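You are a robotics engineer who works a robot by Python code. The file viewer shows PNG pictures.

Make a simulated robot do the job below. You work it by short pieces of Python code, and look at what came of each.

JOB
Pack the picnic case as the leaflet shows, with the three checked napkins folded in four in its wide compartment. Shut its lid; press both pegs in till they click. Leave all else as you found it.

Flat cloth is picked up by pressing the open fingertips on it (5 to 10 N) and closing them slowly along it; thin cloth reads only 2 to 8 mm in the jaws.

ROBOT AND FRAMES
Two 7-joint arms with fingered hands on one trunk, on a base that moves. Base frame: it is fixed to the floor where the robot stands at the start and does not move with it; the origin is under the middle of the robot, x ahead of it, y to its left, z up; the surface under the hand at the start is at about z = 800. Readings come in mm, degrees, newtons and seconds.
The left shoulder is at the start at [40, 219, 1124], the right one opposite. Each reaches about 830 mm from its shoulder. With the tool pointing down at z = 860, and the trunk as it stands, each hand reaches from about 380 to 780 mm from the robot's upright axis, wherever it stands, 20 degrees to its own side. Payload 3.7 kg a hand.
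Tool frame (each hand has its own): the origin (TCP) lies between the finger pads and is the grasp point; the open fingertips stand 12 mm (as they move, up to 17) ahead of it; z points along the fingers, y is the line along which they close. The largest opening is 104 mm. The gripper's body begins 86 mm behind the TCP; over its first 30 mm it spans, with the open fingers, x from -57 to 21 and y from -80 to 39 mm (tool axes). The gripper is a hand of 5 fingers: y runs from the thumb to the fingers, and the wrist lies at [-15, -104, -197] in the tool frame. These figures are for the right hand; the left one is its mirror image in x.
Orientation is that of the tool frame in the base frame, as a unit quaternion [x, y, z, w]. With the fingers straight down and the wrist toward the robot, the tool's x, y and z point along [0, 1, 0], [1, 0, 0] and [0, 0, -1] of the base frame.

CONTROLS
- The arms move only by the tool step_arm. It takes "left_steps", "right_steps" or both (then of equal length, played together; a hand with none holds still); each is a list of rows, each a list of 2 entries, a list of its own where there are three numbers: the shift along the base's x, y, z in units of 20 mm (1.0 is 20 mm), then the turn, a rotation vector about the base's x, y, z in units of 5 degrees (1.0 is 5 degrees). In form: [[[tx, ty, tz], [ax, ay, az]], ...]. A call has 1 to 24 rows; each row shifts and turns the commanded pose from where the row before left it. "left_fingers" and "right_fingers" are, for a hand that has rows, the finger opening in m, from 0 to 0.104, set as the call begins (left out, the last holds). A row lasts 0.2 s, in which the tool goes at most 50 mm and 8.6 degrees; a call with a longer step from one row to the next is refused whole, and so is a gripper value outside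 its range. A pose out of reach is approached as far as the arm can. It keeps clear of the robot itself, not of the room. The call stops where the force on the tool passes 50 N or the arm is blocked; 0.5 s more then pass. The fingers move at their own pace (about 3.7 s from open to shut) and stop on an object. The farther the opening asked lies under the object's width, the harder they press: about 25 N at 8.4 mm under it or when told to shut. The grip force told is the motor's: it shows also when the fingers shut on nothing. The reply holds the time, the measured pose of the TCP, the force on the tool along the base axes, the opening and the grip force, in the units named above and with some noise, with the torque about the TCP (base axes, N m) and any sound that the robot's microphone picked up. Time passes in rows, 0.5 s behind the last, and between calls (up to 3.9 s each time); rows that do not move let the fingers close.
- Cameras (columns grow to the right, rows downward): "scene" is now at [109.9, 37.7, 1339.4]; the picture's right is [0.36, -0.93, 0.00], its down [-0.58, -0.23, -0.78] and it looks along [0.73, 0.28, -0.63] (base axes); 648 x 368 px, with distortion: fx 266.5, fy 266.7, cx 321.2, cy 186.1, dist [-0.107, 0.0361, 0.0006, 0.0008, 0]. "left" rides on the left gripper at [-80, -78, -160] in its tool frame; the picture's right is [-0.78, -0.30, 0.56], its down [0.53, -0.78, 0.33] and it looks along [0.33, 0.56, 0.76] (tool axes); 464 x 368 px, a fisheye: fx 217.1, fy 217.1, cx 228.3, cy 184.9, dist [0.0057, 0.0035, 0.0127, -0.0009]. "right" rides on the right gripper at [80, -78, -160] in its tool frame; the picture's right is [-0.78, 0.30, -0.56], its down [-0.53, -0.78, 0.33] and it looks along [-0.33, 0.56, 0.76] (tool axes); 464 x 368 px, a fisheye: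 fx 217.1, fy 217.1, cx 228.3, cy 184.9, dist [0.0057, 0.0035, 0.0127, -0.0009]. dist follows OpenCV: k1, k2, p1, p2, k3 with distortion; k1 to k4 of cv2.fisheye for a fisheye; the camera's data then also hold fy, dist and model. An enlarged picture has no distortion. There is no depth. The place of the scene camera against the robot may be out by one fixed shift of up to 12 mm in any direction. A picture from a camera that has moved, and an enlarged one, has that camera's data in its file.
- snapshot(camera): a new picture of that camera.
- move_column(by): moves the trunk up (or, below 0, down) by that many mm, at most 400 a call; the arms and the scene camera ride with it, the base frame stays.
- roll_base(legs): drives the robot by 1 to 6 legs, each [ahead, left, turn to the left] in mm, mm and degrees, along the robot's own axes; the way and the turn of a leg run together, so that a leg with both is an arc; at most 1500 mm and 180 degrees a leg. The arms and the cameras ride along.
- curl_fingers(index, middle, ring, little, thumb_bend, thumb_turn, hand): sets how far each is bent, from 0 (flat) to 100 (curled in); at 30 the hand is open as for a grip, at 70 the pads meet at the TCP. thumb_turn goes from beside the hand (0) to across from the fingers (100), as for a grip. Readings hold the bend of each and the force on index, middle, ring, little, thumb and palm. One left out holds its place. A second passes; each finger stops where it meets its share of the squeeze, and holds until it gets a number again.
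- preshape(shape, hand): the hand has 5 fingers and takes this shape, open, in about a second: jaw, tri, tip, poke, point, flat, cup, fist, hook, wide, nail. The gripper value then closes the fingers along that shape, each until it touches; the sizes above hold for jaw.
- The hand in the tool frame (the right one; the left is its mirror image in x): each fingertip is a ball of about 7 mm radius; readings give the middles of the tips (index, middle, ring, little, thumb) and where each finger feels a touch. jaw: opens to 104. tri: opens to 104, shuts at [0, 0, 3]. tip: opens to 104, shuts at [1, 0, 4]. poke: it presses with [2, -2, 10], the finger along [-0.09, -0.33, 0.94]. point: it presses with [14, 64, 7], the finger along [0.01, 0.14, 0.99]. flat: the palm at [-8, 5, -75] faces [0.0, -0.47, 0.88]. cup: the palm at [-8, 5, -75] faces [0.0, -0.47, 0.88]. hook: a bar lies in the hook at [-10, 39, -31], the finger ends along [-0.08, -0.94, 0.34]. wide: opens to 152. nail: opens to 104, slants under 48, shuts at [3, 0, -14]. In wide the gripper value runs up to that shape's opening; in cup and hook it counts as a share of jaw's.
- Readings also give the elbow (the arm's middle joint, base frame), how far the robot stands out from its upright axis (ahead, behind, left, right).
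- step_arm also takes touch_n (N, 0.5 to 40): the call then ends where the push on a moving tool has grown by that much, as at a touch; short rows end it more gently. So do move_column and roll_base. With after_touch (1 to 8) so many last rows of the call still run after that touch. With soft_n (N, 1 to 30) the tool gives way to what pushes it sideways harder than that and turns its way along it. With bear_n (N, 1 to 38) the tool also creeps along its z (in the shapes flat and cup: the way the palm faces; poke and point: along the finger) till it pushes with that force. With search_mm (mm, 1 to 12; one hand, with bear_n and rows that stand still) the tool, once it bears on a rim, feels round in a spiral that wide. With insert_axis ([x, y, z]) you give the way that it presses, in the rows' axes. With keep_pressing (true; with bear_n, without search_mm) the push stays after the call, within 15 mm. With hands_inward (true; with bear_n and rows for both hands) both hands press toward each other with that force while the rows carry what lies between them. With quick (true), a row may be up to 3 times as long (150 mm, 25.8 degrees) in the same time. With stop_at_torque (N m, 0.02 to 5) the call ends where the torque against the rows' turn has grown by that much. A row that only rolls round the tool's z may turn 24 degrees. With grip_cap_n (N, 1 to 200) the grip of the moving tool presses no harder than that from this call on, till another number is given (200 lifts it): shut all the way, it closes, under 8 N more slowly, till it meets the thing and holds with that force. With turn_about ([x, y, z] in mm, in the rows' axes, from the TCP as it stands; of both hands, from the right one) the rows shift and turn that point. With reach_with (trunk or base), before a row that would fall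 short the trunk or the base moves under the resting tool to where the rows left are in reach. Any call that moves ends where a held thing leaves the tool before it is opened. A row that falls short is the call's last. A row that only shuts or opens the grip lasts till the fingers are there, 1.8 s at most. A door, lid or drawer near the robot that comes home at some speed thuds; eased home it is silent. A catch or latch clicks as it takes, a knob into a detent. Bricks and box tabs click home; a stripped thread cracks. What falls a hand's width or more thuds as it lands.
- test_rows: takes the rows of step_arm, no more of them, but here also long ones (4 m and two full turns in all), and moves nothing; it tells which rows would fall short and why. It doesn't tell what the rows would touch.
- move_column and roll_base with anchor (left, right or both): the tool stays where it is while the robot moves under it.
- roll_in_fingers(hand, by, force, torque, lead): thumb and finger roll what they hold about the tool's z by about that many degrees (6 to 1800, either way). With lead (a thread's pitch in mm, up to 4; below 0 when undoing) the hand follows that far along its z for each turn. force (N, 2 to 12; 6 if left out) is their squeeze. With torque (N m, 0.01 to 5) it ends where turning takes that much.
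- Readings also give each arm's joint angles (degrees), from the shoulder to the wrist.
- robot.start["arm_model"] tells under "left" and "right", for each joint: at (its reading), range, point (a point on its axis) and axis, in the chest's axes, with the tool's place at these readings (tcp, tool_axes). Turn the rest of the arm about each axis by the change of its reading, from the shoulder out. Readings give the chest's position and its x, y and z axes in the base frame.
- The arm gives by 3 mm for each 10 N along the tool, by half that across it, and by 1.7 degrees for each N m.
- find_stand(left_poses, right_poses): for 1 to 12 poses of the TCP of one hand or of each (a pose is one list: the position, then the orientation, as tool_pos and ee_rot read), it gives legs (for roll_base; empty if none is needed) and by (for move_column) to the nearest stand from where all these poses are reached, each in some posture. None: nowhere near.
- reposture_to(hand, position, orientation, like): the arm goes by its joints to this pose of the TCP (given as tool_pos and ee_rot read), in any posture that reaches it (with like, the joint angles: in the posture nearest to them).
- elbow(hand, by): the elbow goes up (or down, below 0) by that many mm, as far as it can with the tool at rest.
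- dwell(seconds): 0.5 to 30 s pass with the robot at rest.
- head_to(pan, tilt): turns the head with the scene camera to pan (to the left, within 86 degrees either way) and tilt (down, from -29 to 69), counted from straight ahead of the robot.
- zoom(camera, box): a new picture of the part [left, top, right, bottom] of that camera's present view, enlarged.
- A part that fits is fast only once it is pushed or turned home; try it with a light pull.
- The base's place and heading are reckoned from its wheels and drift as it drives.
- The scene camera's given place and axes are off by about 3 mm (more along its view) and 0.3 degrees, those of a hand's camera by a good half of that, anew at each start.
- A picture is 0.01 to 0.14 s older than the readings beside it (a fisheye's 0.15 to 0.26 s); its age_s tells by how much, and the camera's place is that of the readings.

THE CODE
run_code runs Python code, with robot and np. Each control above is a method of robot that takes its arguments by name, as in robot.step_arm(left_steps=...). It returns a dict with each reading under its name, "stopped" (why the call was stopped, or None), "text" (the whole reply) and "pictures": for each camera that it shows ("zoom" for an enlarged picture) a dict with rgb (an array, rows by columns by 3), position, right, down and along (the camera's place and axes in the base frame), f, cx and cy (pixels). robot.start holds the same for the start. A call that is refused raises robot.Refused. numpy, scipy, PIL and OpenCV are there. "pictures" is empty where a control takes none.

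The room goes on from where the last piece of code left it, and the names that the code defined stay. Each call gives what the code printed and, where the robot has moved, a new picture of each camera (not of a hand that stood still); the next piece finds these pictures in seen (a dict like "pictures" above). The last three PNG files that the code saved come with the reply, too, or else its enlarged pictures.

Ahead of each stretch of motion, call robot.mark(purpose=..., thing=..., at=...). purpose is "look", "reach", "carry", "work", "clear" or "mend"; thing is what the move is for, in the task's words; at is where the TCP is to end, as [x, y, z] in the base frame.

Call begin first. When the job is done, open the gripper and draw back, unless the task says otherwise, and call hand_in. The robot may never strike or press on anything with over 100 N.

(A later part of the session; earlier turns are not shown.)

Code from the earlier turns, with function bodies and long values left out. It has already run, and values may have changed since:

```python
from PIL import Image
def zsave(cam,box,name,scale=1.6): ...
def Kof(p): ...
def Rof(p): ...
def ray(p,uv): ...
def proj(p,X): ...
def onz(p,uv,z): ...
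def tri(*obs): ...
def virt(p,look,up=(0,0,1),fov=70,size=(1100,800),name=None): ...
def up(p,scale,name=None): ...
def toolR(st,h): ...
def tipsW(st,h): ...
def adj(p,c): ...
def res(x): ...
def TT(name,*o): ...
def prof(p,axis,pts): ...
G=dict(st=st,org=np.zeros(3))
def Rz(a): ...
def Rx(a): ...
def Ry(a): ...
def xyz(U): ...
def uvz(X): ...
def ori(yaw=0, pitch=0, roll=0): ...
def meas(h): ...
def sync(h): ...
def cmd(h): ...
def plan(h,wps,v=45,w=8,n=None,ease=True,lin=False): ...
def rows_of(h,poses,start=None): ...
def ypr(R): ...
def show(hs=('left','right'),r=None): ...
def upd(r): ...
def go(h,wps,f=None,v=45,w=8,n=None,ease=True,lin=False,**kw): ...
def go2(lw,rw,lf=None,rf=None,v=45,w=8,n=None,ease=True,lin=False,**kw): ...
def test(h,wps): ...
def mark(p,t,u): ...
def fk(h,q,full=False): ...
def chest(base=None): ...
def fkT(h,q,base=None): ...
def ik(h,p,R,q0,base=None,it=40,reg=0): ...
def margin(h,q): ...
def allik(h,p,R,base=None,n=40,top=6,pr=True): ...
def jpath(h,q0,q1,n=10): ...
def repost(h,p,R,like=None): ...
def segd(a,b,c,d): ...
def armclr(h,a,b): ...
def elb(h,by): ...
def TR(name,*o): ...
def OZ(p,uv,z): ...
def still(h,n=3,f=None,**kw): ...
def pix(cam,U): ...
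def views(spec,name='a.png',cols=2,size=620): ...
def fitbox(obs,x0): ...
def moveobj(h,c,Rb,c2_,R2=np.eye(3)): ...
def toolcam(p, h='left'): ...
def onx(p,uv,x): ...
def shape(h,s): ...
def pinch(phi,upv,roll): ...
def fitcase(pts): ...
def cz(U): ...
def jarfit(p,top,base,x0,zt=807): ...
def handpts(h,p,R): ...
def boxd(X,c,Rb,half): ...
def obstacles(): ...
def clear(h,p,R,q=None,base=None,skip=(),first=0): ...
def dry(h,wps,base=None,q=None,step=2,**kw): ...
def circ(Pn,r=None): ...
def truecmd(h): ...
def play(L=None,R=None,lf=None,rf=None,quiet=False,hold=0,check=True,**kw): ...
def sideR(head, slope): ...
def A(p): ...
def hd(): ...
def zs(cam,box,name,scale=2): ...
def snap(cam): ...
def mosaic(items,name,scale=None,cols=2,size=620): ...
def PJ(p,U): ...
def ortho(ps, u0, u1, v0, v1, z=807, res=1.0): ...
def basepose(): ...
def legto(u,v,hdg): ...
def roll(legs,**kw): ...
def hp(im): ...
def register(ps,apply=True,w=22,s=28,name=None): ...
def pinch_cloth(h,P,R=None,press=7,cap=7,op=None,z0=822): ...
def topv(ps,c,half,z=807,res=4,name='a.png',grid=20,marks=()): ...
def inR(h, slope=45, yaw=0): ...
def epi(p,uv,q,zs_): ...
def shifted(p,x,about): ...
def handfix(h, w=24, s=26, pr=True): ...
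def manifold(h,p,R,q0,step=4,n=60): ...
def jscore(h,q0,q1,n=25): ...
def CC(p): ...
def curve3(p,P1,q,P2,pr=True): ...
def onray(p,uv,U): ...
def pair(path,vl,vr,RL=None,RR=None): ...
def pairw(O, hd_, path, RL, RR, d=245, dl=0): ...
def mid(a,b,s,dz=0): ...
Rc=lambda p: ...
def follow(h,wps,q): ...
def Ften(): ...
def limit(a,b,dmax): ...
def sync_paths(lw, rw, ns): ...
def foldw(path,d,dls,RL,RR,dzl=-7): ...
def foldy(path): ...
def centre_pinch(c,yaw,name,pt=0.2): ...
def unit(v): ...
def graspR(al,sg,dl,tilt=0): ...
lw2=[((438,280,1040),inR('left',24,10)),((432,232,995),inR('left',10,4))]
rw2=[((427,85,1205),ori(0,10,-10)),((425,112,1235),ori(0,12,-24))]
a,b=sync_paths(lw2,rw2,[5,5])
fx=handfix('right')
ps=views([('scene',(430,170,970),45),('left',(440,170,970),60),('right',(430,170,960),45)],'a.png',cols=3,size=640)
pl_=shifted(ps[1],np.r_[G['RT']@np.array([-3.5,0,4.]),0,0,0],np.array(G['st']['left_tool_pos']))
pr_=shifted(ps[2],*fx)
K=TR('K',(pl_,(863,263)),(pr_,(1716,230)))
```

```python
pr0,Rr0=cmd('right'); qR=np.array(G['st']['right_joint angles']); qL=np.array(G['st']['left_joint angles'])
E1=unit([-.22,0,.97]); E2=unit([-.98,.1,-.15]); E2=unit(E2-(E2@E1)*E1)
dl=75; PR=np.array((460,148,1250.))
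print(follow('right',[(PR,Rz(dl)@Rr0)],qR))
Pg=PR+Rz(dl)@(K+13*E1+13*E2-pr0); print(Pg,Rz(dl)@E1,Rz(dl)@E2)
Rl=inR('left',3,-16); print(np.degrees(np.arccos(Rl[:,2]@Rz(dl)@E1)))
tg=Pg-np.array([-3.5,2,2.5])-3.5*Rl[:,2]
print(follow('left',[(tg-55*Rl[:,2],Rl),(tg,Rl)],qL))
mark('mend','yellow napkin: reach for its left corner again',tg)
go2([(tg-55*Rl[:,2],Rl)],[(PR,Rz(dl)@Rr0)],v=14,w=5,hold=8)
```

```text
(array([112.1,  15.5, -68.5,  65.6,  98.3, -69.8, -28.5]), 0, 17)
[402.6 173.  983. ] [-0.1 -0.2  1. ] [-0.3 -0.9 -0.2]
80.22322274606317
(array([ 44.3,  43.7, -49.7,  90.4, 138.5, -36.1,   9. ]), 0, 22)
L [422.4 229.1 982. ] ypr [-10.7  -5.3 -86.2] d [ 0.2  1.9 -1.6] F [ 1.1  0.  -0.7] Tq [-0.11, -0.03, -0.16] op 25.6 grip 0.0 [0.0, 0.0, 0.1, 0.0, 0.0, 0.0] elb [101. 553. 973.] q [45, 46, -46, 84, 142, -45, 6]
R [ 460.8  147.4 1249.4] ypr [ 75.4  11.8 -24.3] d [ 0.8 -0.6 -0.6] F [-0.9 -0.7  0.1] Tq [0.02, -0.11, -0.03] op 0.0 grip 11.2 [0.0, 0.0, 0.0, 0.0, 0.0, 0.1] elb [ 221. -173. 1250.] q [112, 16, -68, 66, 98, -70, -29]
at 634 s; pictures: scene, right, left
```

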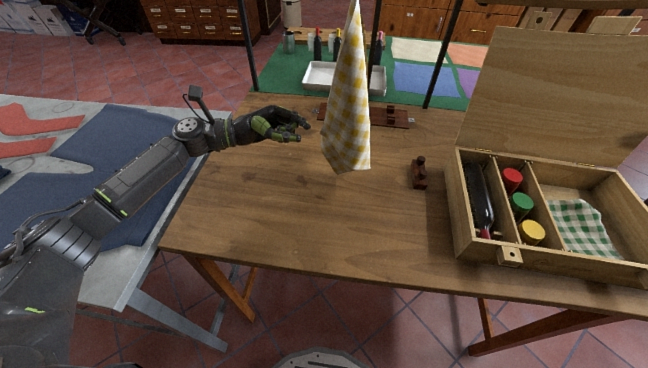

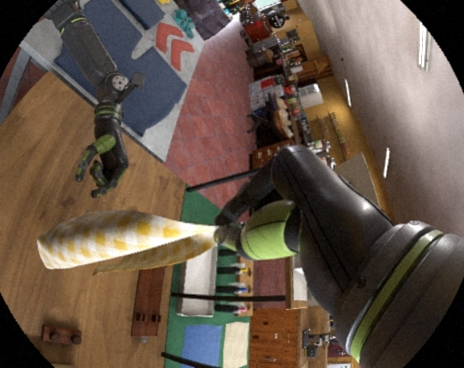

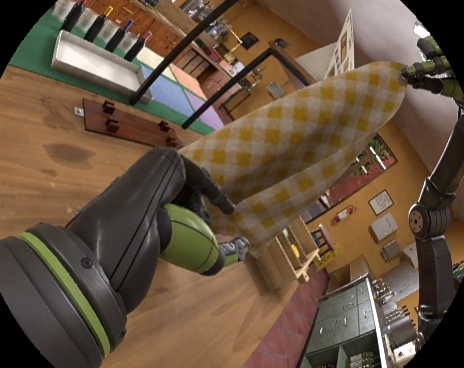

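```python
fl=handfix('left'); fx=handfix('right')
ps=views([('scene',Pg+[0,20,0],32),('left',Pg+[0,15,0],55),('right',Pg+[0,15,0],36)],'a.png',cols=3,size=640)
```

```text
left marks 4 shift [-2.4  2.3  6.7] turn [ 0.2 -0.2 -0.4] res [0.4 0.6 0.6 0.4]
right marks 8 shift [-0.3 -0.4 -8.1] turn [ 0.   0.2 -0.6] res [ 0.2  0.3  2.6  0.6 18.2  0.2 23.8 31. ]
at 636 s; pictures: a.png
```

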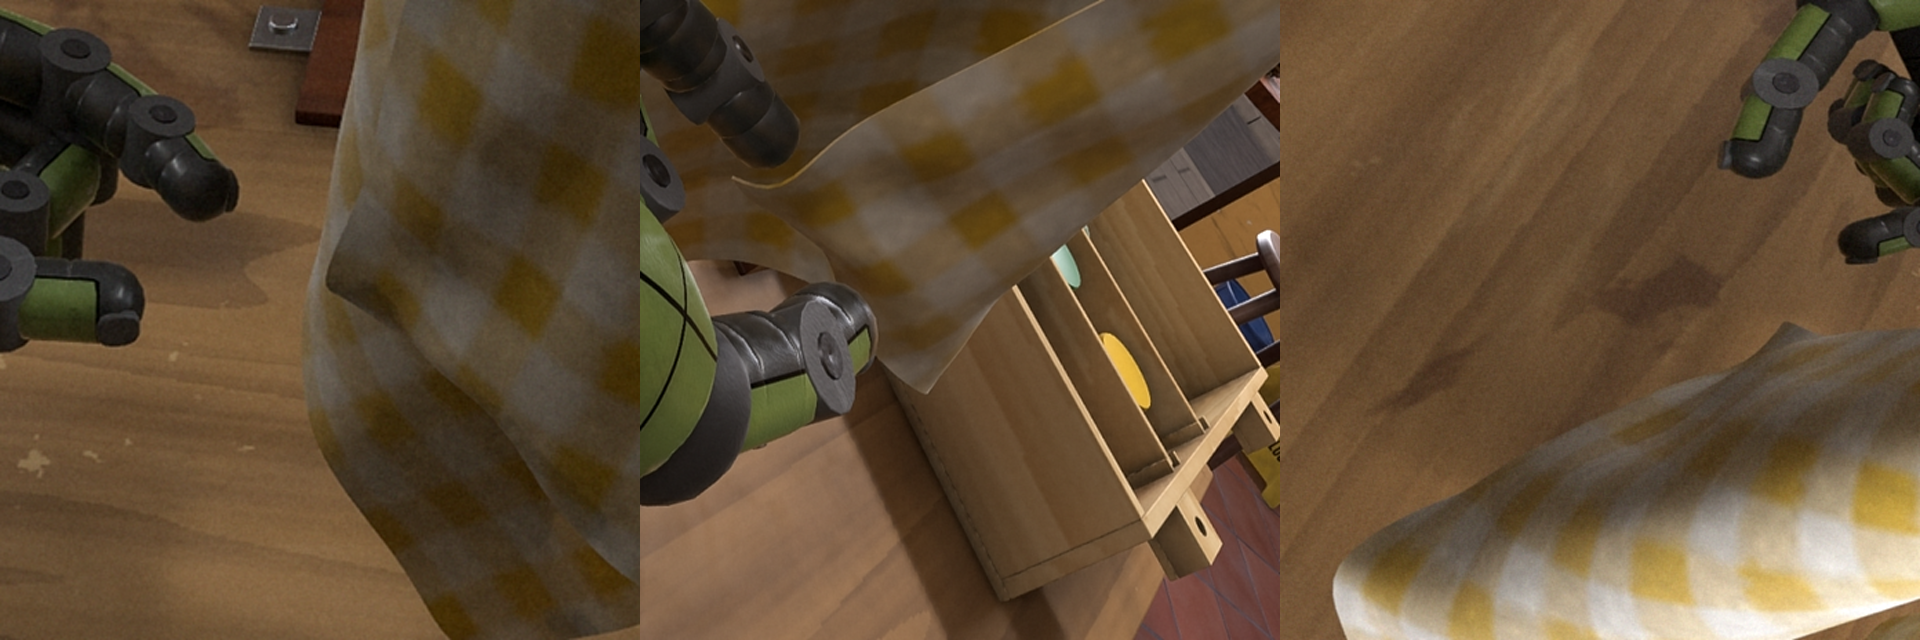

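```python
pl_=shifted(ps[1],*fl); pr_=shifted(ps[2],*fx)
I_=TR('idx',(ps[0],(203,190)),(pl_,(766,133))); T_=TR('th',(ps[0],(112,295)),(pl_,(835,320)))
K=TR('K',(ps[0],(326,283)),(pl_,(733,179)),(pr_,(1784,323)))
TR('K',(ps[0],(326,283)),(pl_,(733,179)))
S=TR('sq',(ps[0],(385,290)),(pl_,(815,210)))
S2=TR('sq2',(ps[0],(415,205)),(pl_,(935,155)))
S3=TR('sq3',(ps[0],(527,290)),(pl_,(982,222)))
e1=curve3(pl_,[(770,186),(800,175),(830,145),(880,112),(950,78)],ps[0],[(326,283),(335,255),(352,220),(360,185),(375,140),(390,90),(400,40)])
mid_=(I_+T_)/2
for X in [K,S,S2,S3]+list(e1): print(((X-mid_)@Rl).round(1))
```

```text
idx [437.  222.9 987.6] [0.4 0.4]
th [400.6 234.3 988.4] [0.6 0.6]
K [438.5 198.3 963.4] [1.1 1.  1.7]
K [439.8 197.9 963.1] [0.3 0.3]
sq [427.8 184.  971.2] [1.6 1.6]
sq2 [424.1 177.3 998.4] [0.2 0.2]
sq3 [409.1 153.  991.6] [0.5 0.5]
   (770, 186) [434.1 196.6 969.4] 0.0 
   (800, 175) [432.9 195.  976.1] 0.0 
   (830, 145) [435.4 191.7 984.1] 0.0 
   (880, 112) [435.9 189.1 996.7] 0.0 
   (950, 78) [ 434.5  185.3 1012.4] 0.1 
[23.3 27.3 25. ]
[14.6 20.9 41.2]
[-12.9  19.2  47.3]
[-7.6 11.5 75.1]
[17.2 23.6 27.5]
[10.3 22.9 29. ]
[ 2.3 26.1 31. ]
[-10.5  27.3  32.8]
[-26.4  27.   36. ]
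at 636 s; pictures: none, as the robot has not moved
```

```python
p0=cmd('left')[0]
go('left',[(p0+Rl@np.array([6,21,12.]),Rl),(p0+Rl@np.array([8,24,28.]),Rl),(p0+Rl@np.array([8,22,44.]),Rl)],v=10,hold=1)
Pg=mid_+Rl@np.array([8,22,44.])
ps=views([('scene',Pg+[0,10,0],32),('left',Pg+[0,5,0],55),('right',Pg+[0,5,0],36)],'a.png',cols=3,size=640)
```

```text
L [431.  180.8 971.6] ypr [-11.5  -4.6 -86.3] d [-0.4  1.5 -1.7] F [ 1.5  0.2 -1. ] Tq [-0.15, -0.03, -0.22] op 25.6 grip 0.0 [0.0, 0.0, 0.0, 0.1, 0.0, 0.0] elb [120. 529. 965.] q [47, 41, -50, 84, 139, -40, 7]
at 641 s; pictures: scene, left, a.png
```

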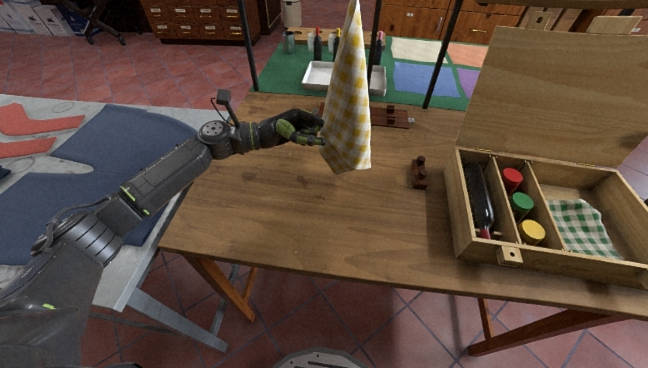

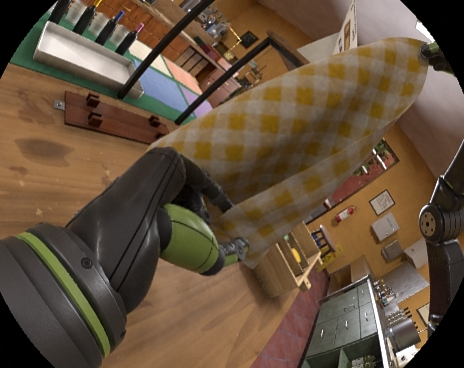

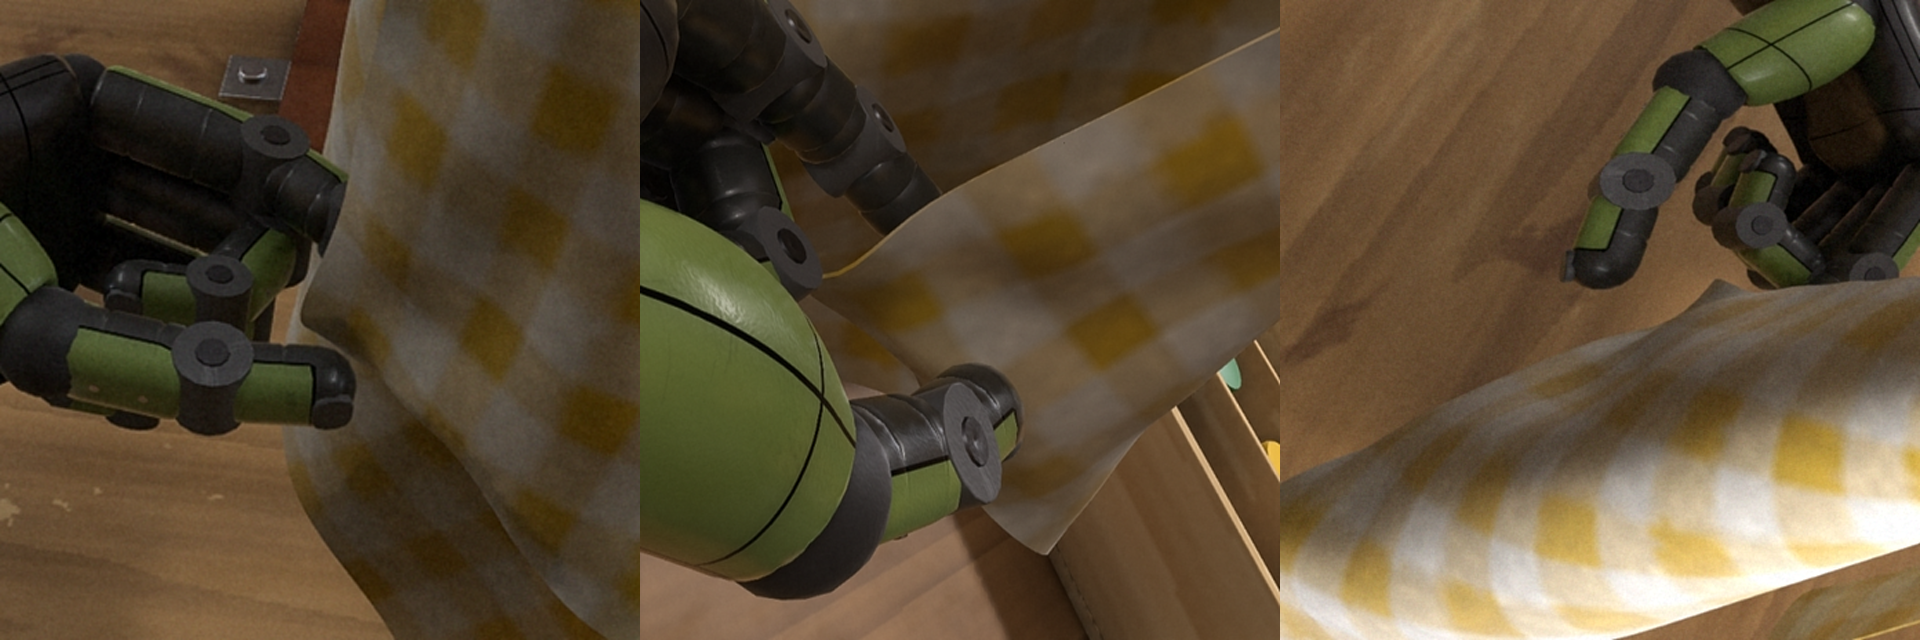

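```python
still('left',6,f=0,grip_cap_n=11,quiet=True)
ft=np.array(G['st']['left_fingertips']); print(ft[[0,4]],np.linalg.norm(ft[0]-ft[4]), np.linalg.norm(meas('left')[0]-meas('right')[0]))
O0=(465,192); hd0=-8
RL3=inR('left',76,0); RR3=inR('right',84,0)
lw1,rw1=pairw(O0,hd0,[(35,1130,0)],RL3,RR3,d=274)
lw=[((455,258,1010),inR('left',26,-12)),((490,308,1070),inR('left',54,-10)),(lw1[0][0]+[0,0,-6],lw1[0][1])]
rw=[((465,118,1225),ori(48,9,-14)),((473,78,1175),ori(18,4,-3)),(rw1[0][0]+[0,0,2],rw1[0][1])]
a,b=sync_paths(lw,rw,[5,5,5]); print([round(np.linalg.norm(x[0]-y[0])) for x,y in zip(a,b)])
mark('work','yellow napkin: spread it between both hands',rw[-1][0])
play(a,b,hold=6)
ps=views([('scene',(495,185,1000),105),('left',(505,280,1060),100),('right',(490,130,1030),100)],'a.png',cols=3,size=640)
```

```text
[[-1.5  4.   3.1]
 [-0.1 -7.4  4.3]] 11.548160026601641 281.4204861057558
[278, 272, 267, 262, 258, 255, 252, 250, 251, 253, 255, 258, 263, 268, 273, 274]
L [ 519.   324.9 1122.2] ypr [ -7.8  -0.1 -13.4] d [ 0.3  2.1 -1.8] F [ 0.5 -0.7  0.3] Tq [-0.0, 0.11, -0.04] op 0.0 grip 10.7 [0.0, 0.0, 0.1, 0.0, 0.1, 0.0] elb [ 181.  518. 1193.] q [103, 39, -76, 69, 88, -75, 27]
R [ 481.7   50.4 1131.8] ypr [-7.7  0.3  5.6] d [ 1.1 -1.  -0.2] F [-1.2  0.9  0.3] Tq [0.01, -0.17, 0.02] op 0.0 grip 11.0 [0.0, 0.1, 0.1, 0.1, 0.1, 0.0] elb [ 214. -206. 1247.] q [113, 22, -87, 79, 77, -85, 67]
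at 649 s; pictures: scene, right, left, a.png
```

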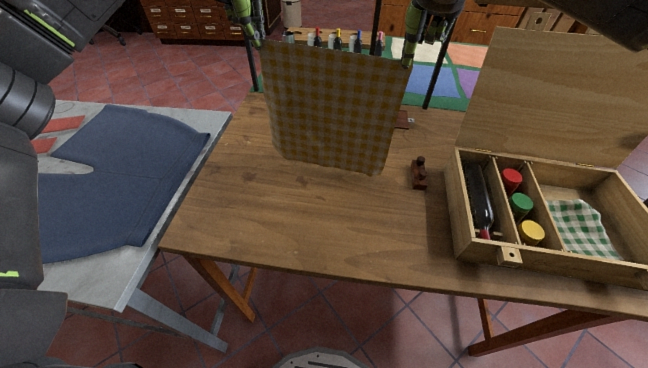

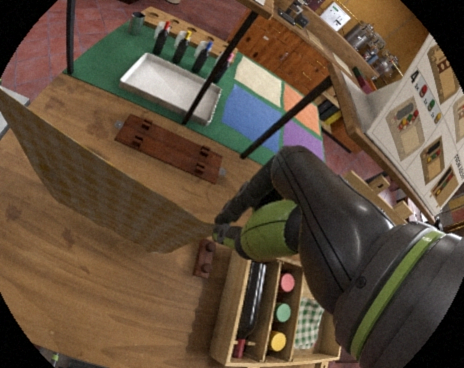

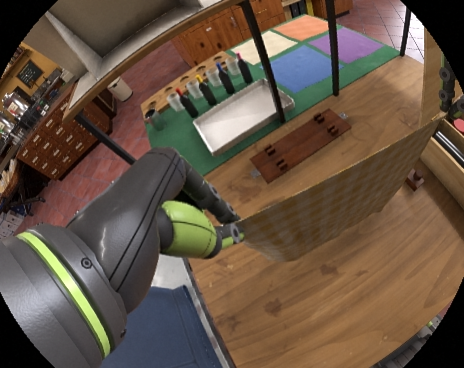

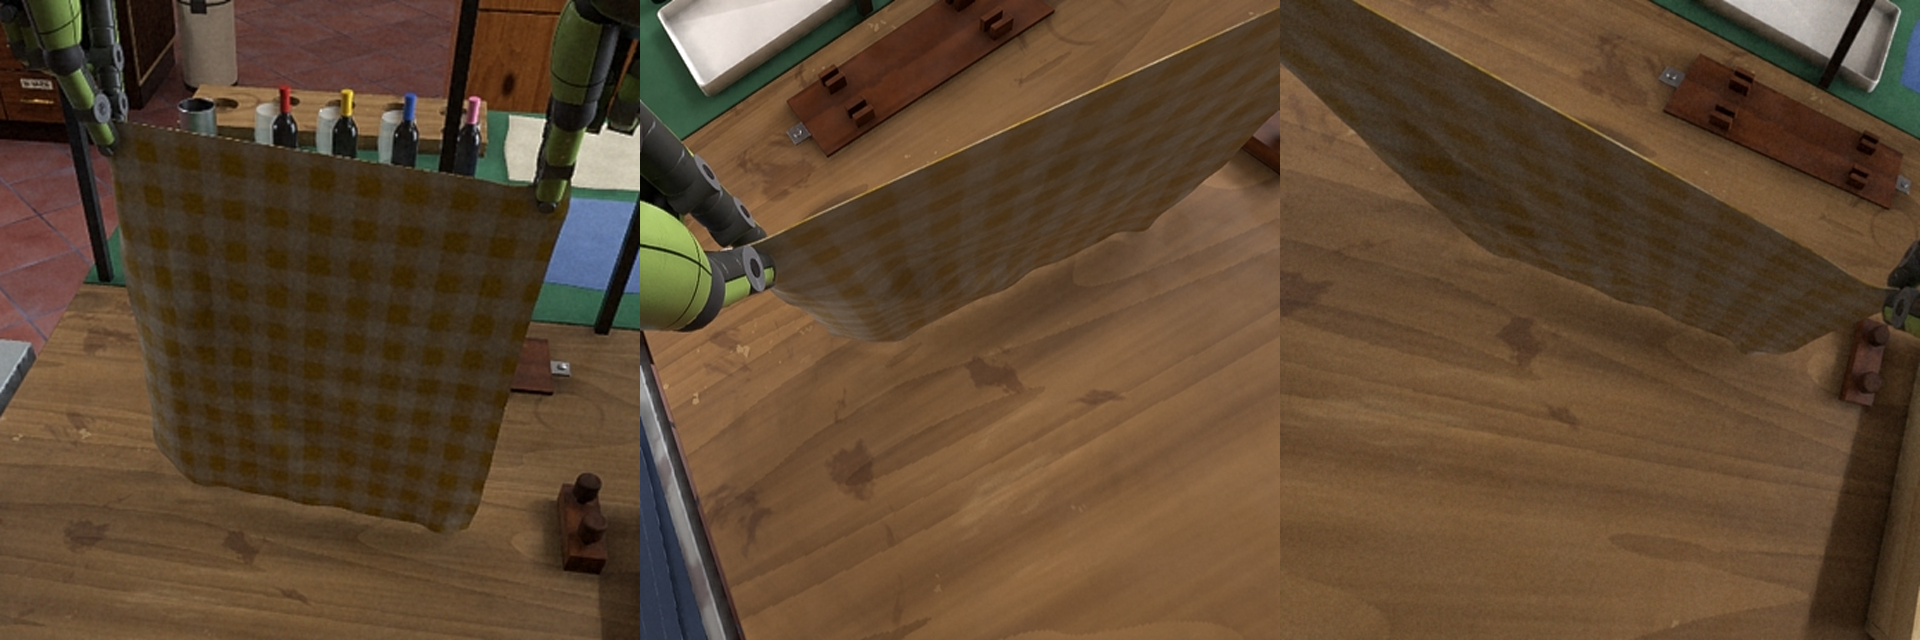

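```python
path=[(11,1098,0),(-52,1066,2),(-117,1010,5),(-174,940,8)]
lw,rw=pairw(O0,hd0,path,RL3,RR3,d=276.5)
lw=[(p+[0,0,-6],R) for p,R in lw]; rw=[(p+[0,0,2],R) for p,R in rw]
mark('work','yellow napkin: lay the lower half for the first fold',rw[-1][0])
a,b=sync_paths(lw,rw,[3,3,4,4]); play(a,b,hold=2)
ps=views([('left',(400,220,820),130),('right',(400,160,820),130),('scene',(400,200,830),80)],'a.png',cols=3,size=600)
pz=zs('scene',[150,90,450,300],None)
O=np.hstack([topv([x],(410,190),190,z=808,res=2.4,name=None) for x in (pz,shifted(ps[1],np.r_[G['RT']@np.array([-4,3,-6.]),0,0,0],np.array(G['st']['right_tool_pos'])))]); Image.fromarray(O).save('b.png')
```

```text
L [311.7 354.1 932.7] ypr [ -5.8  -8.2 -13.3] d [-0.2  1.  -1.3] F [ 0.6 -1.   0.2] Tq [0.01, 0.11, -0.03] op 0.0 grip 10.4 [0.0, 0.1, 0.1, 0.1, 0.1, 0.0] elb [  36.  632. 1121.] q [85, 74, -83, 124, 78, -64, 49]
R [274.1  78.4 941.6] ypr [-8.7 -7.9  5.6] d [ 0.7 -0.9 -0.4] F [-0.5  0.8 -0.5] Tq [0.04, -0.14, 0.01] op 0.0 grip 10.6 [0.0, 0.0, 0.1, 0.0, 0.0, 0.0] elb [ 220. -237. 1183.] q [102, 28, -96, 128, 68, -88, 112]
at 652 s; pictures: scene, right, left, a.png, b.png
```

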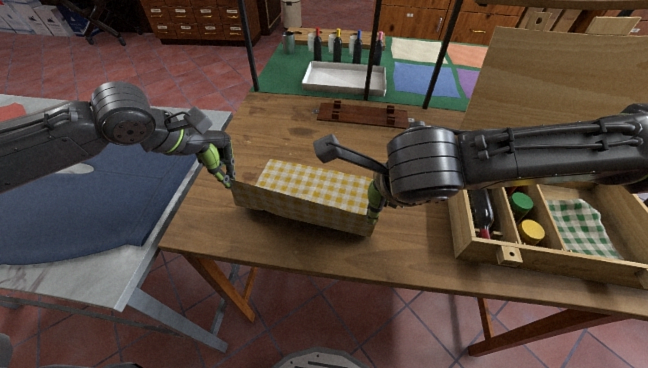

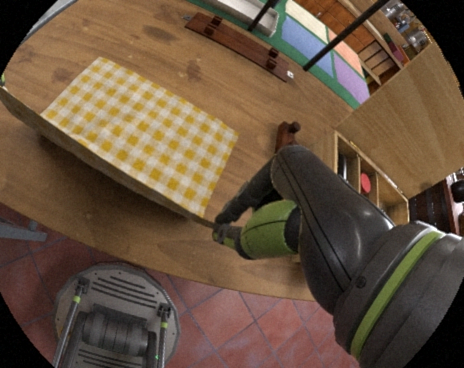

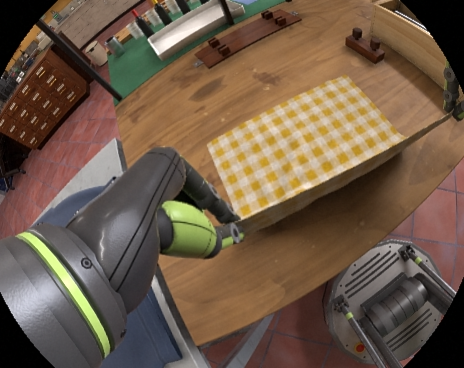

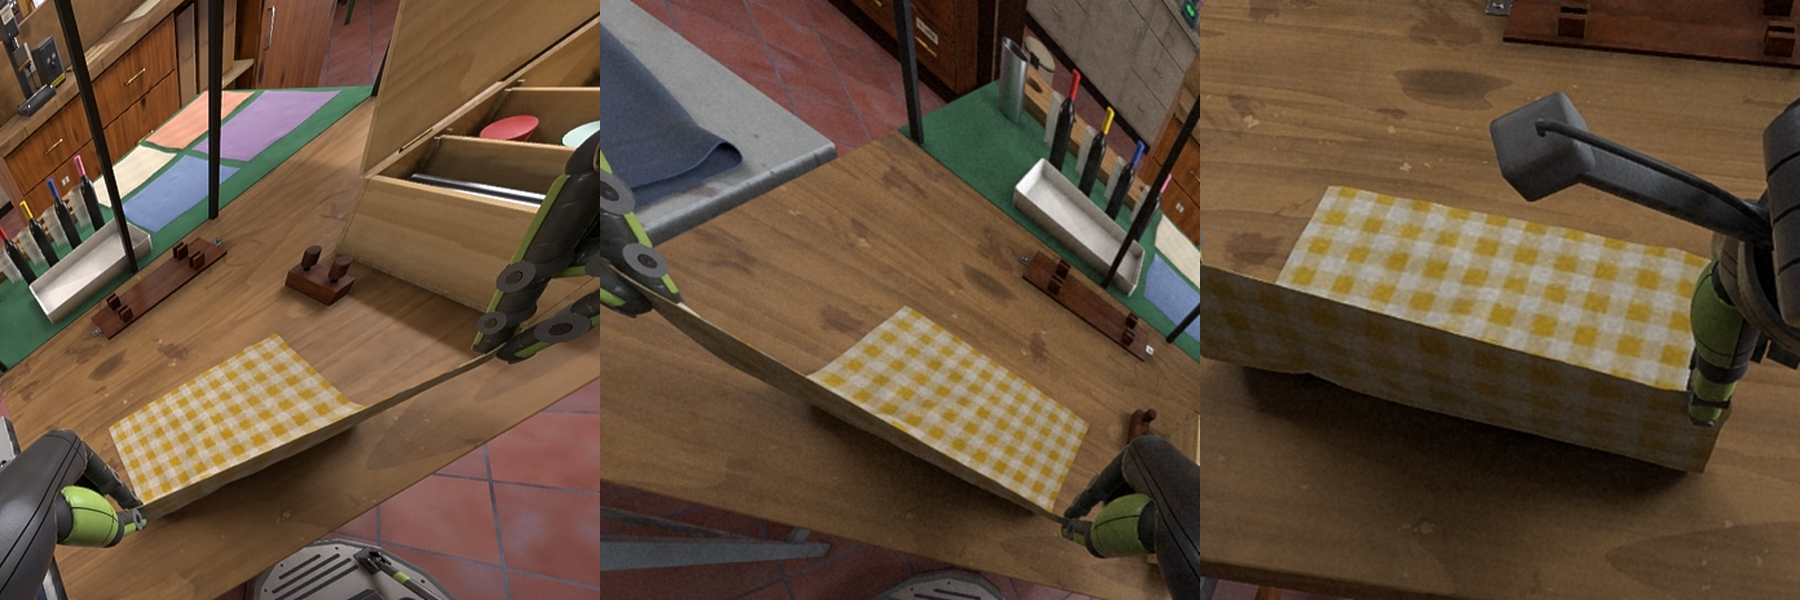

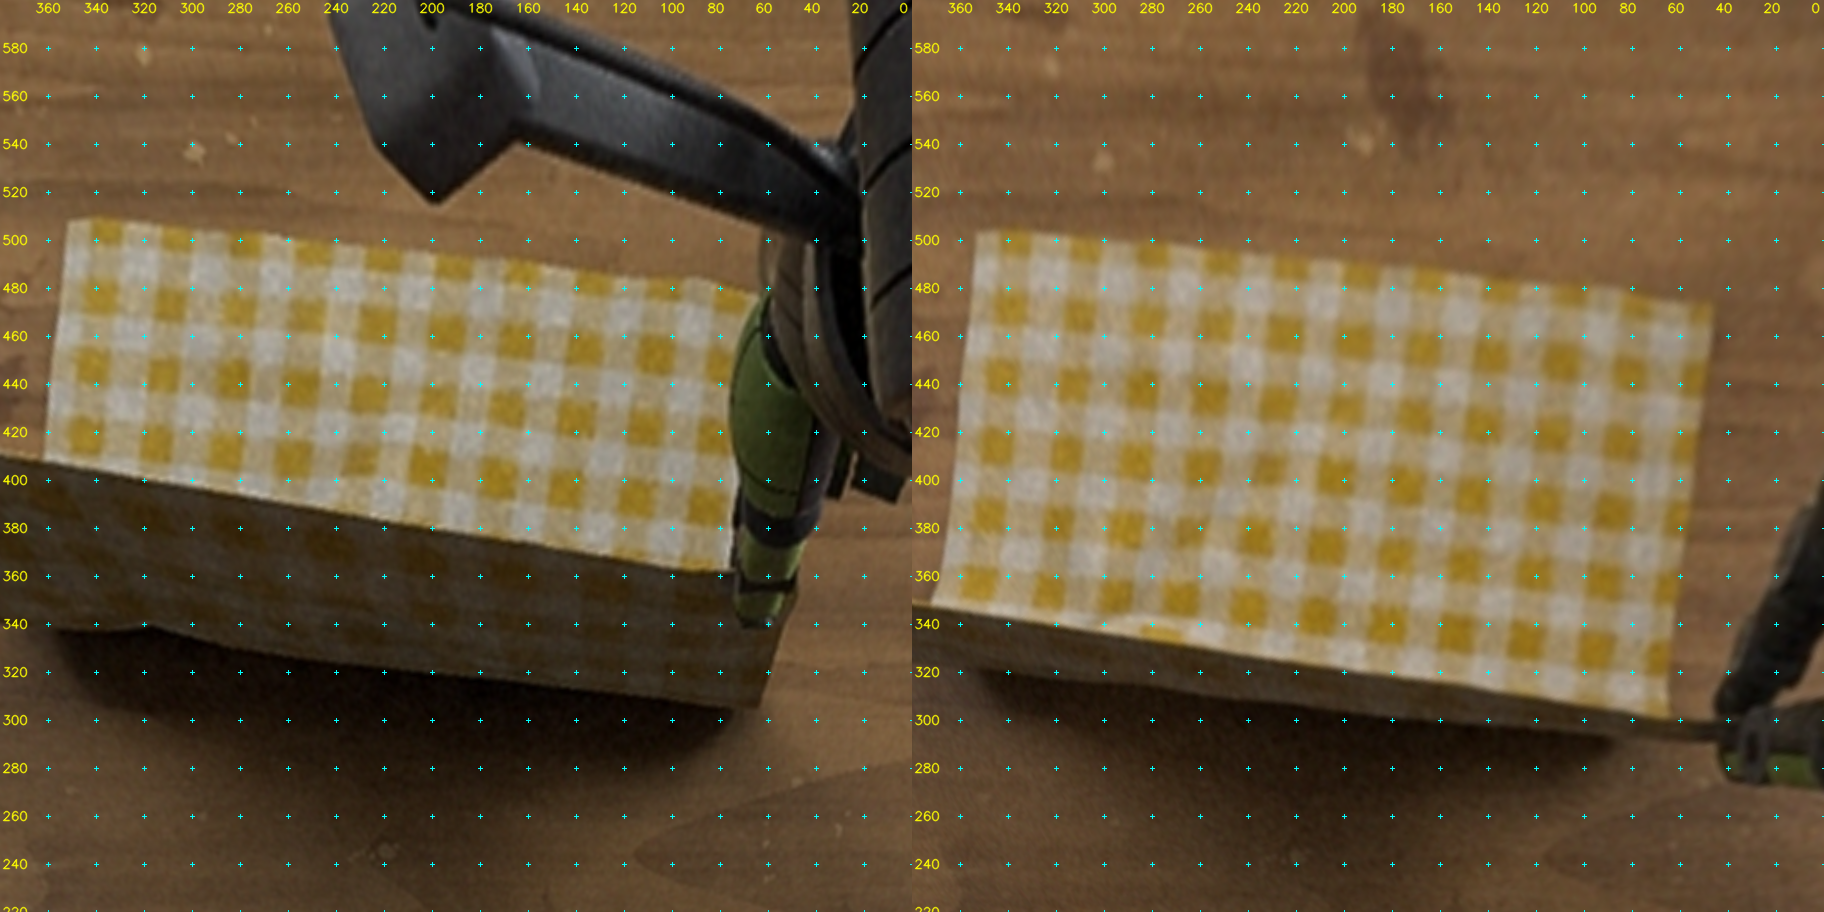

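```python
O1=(494,198.5); hd1=-6.2
lw,rw=foldw([(-146,942,12),(-88,897,15),(-40,852,15),(-20,831,17)],277,[-3.5,-3,-3,-3],RL3,RR3,-7)
dry('left',lw,step=4); dry('right',rw,step=4)
mark('work','yellow napkin: first fold, top edge onto far edge',rw[2][0])
a,b=sync_paths(lw[:3],rw[:3],[4,5,5]); play(a,b)
pz=zs('scene',[150,90,450,300],'b.png',3)
topv([pz],(420,200),200,807,2.4,'a.png')
```

```text
[331. 351. 935.] e 0 m 26 {}
[458. 339. 855.] e 0 m 55 {'table': (31, 1)}
[489. 335. 824.] e 0 m 56 {'table': (-1, 1)}
[293.  77. 942.] e 0 m 20 {}
[427.  63. 864.] e 0 m 45 {'pegs': (56, 4), 'table': (39, 1)}
[459.  60. 831.] e 0 m 44 {'pegs': (34, 4), 'table': (5, 1)}
L [468.2 338.7 843.6] ypr [ -2.6 -15.4 -12.9] d [-0.7  1.2 -1.4] F [ 0.6 -2.3  0.2] Tq [-0.0, 0.13, -0.04] op 0.0 grip 11.3 [0.0, 0.0, 0.1, 0.1, 0.0, 0.1] elb [ 164.  544. 1085.] q [79, 45, -86, 78, 83, -60, 33]
R [440.   61.4 851.6] ypr [ -7.5 -15.1   5.6] d [ 1.1 -0.8 -0.4] F [-0.2  2.4 -0.6] Tq [0.04, -0.12, -0.01] op 0.0 grip 10.8 [0.1, 0.0, 0.1, 0.1, 0.0, 0.1] elb [ 234. -217. 1118.] q [89, 24, -99, 86, 69, -69, 77]
at 656 s; pictures: scene, right, left, b.png, a.png
```

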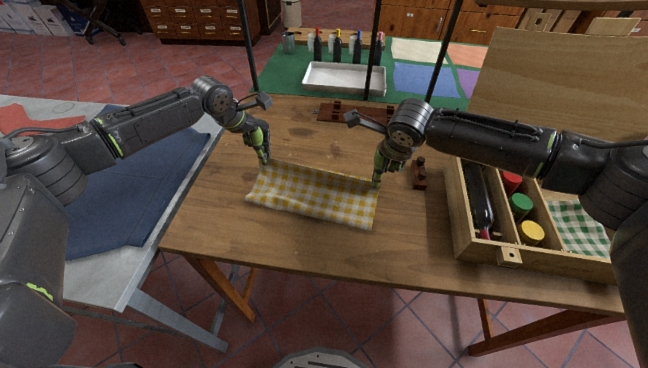

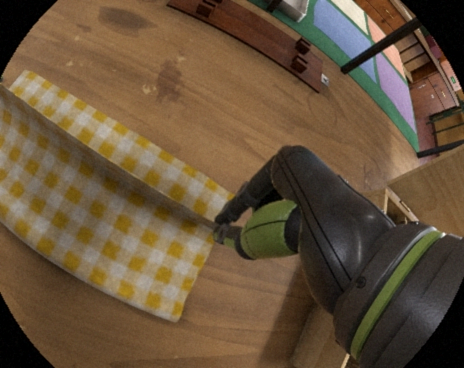

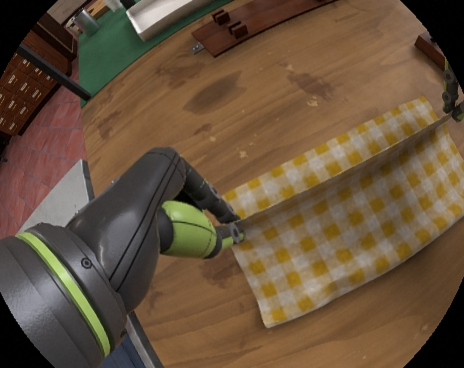

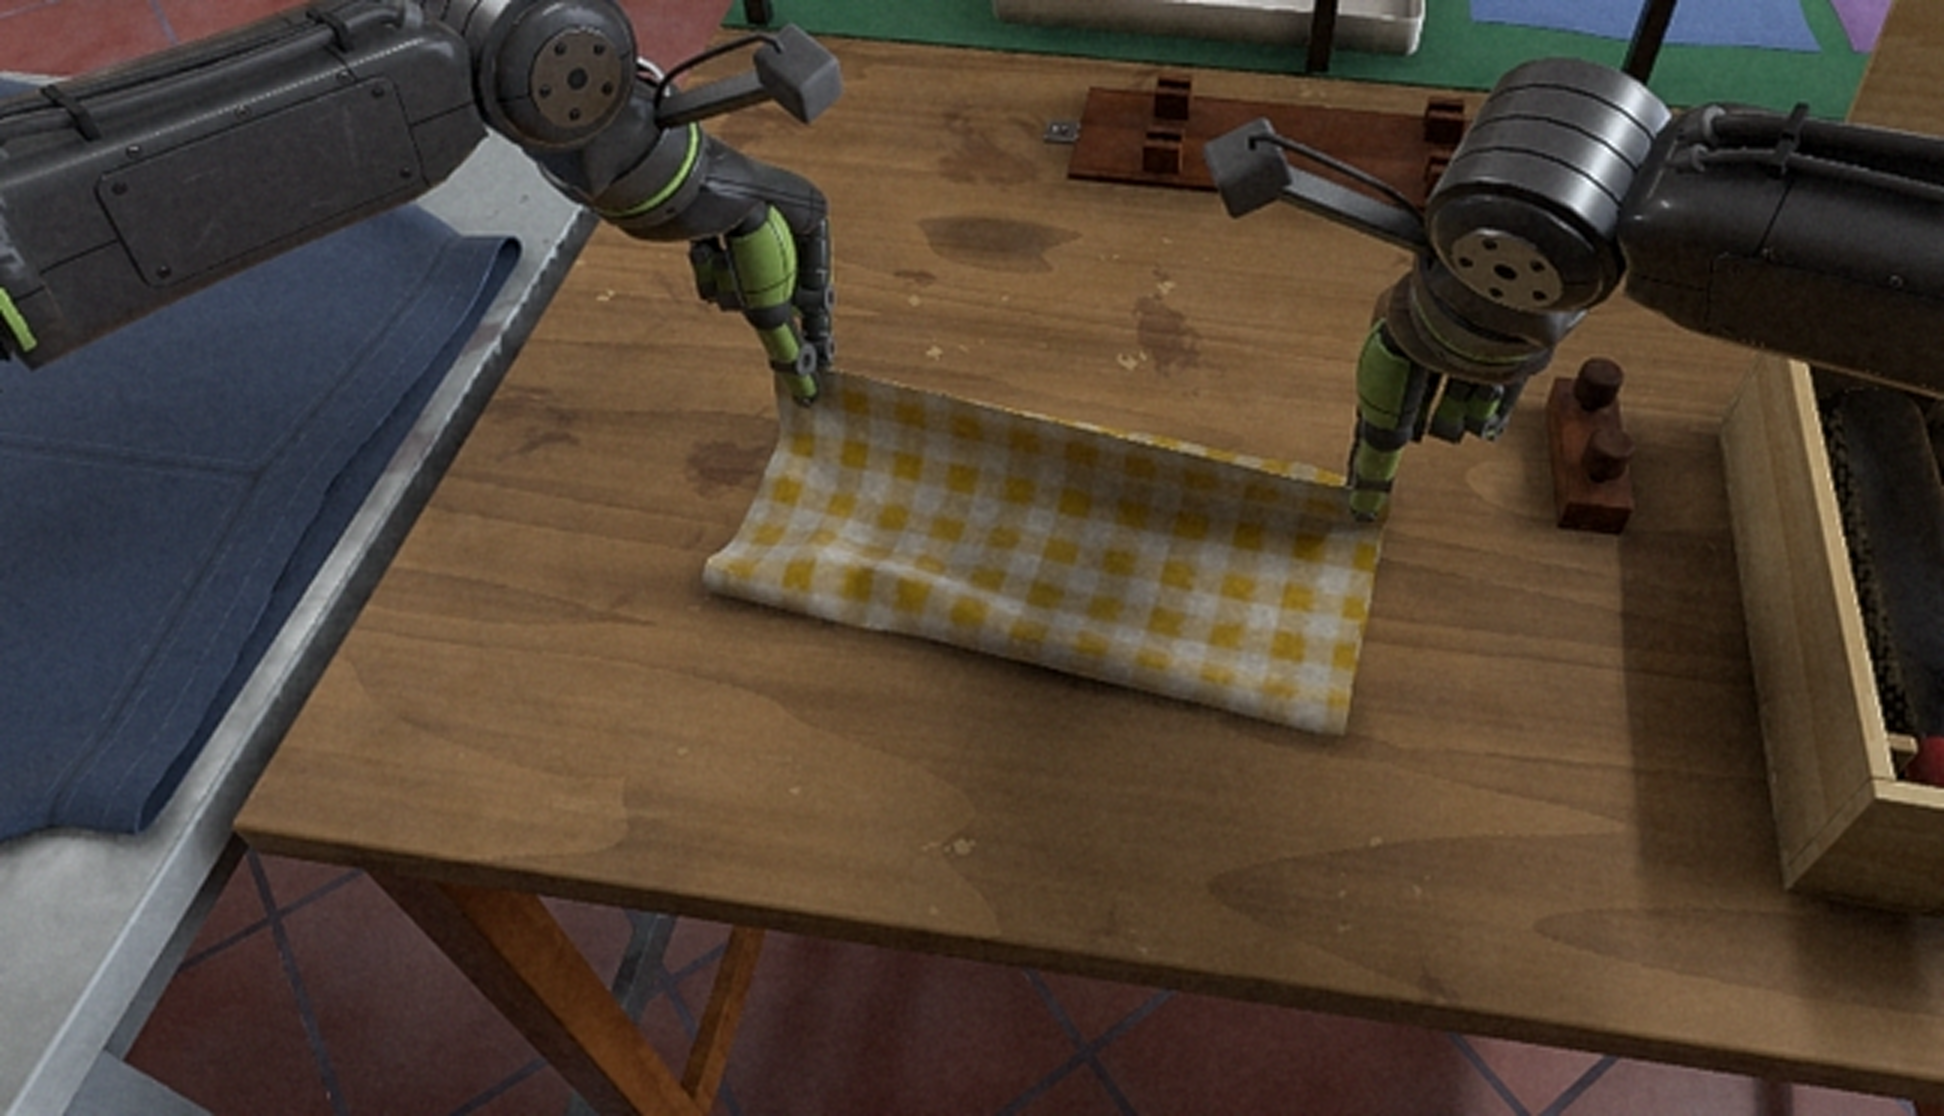

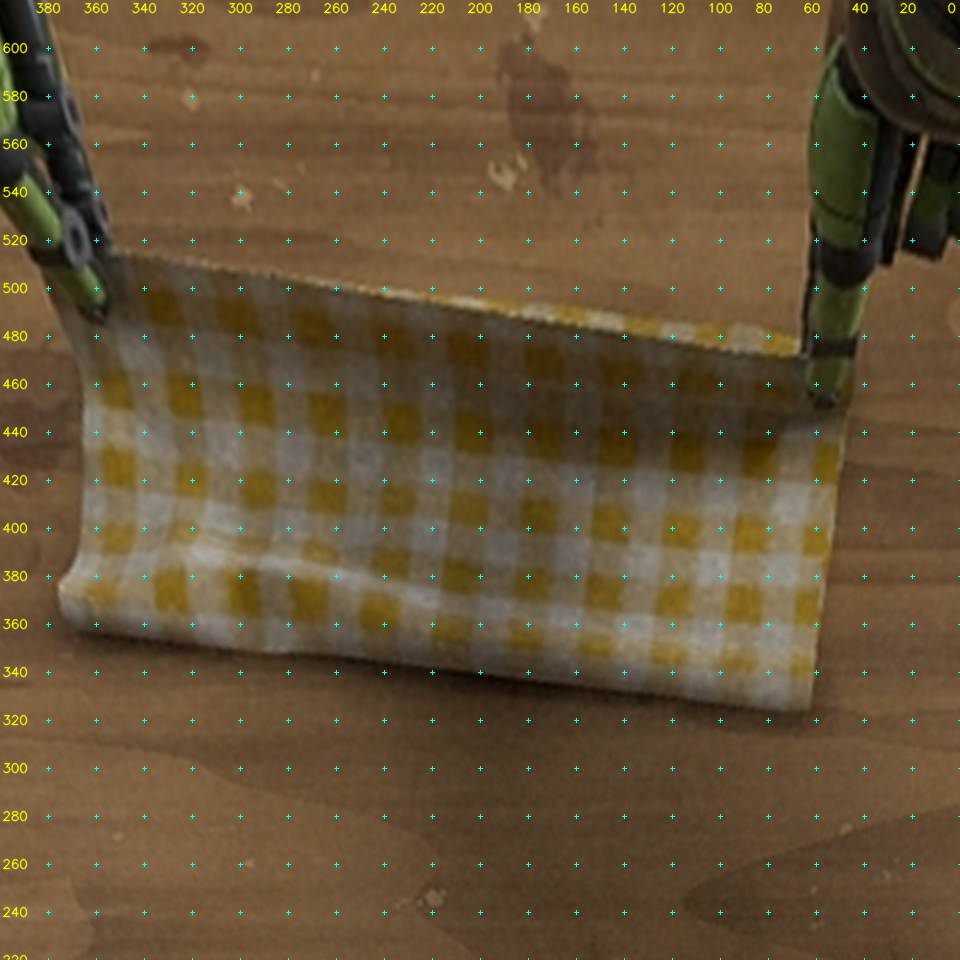

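```python
lw,rw=foldw([(-18,831,17)],276.5,[-3.5],RL3,RR3,-6); lw=[(lw[0][0]+Rz(hd1)@[2,0,0],lw[0][1])]
mark('work','yellow napkin: lay top edge on far edge',rw[0][0])
a,b=sync_paths(lw,rw,[5]); play(a,b,quiet=True)
mark('clear','yellow napkin: let go',rw[0][0]+[24,0,40])
play([cmd('left')]*4,[cmd('right')]*4,lf=18,rf=18,quiet=True)
Z=Rz(hd1)
pl0,Rl0=cmd('left'); pr0,Rr0=cmd('right')
lw=[(pl0+Z@[13,0,9],Rl0),(pl0+Z@[24,3,40],Rl0),(np.array([450,400,940.]),Ry(4)@inR('left',60,-8))]
rw=[(pr0+Z@[13,0,9],Rr0),(pr0+Z@[24,2,42],Rr0),(np.array([410,55,935.]),ori(14,0,6))]
a,b=sync_paths(lw,rw,[3,3,6]); play(a,b)
pz=zs('scene',[150,90,450,300],'b.png',3)
topv([pz],(420,200),200,809,2.4,'a.png')
```

```text
L [450.  401.5 938.4] ypr [ -5.4  -4.5 -29.8] d [-0.   1.5 -1.6] F [1.2 0.1 0. ] Tq [-0.0, 0.13, -0.1] op 18.5 grip 0.1 [0.0, 0.0, 0.0, 0.1, 0.0, 0.0] elb [  89.  606. 1095.] q [77, 63, -74, 84, 103, -54, 18]
R [411.   53.6 934.9] ypr [13.9 -0.   5.5] d [ 1.  -1.4 -0.1] F [-1.3 -0.5 -0.6] Tq [0.07, -0.2, -0.01] op 18.2 grip 0.1 [0.0, 0.0, 0.1, 0.0, 0.0, 0.1] elb [ 202. -276. 1155.] q [97, 36, -97, 108, 62, -63, 68]
at 662 s; pictures: scene, right, left, b.png, a.png
```

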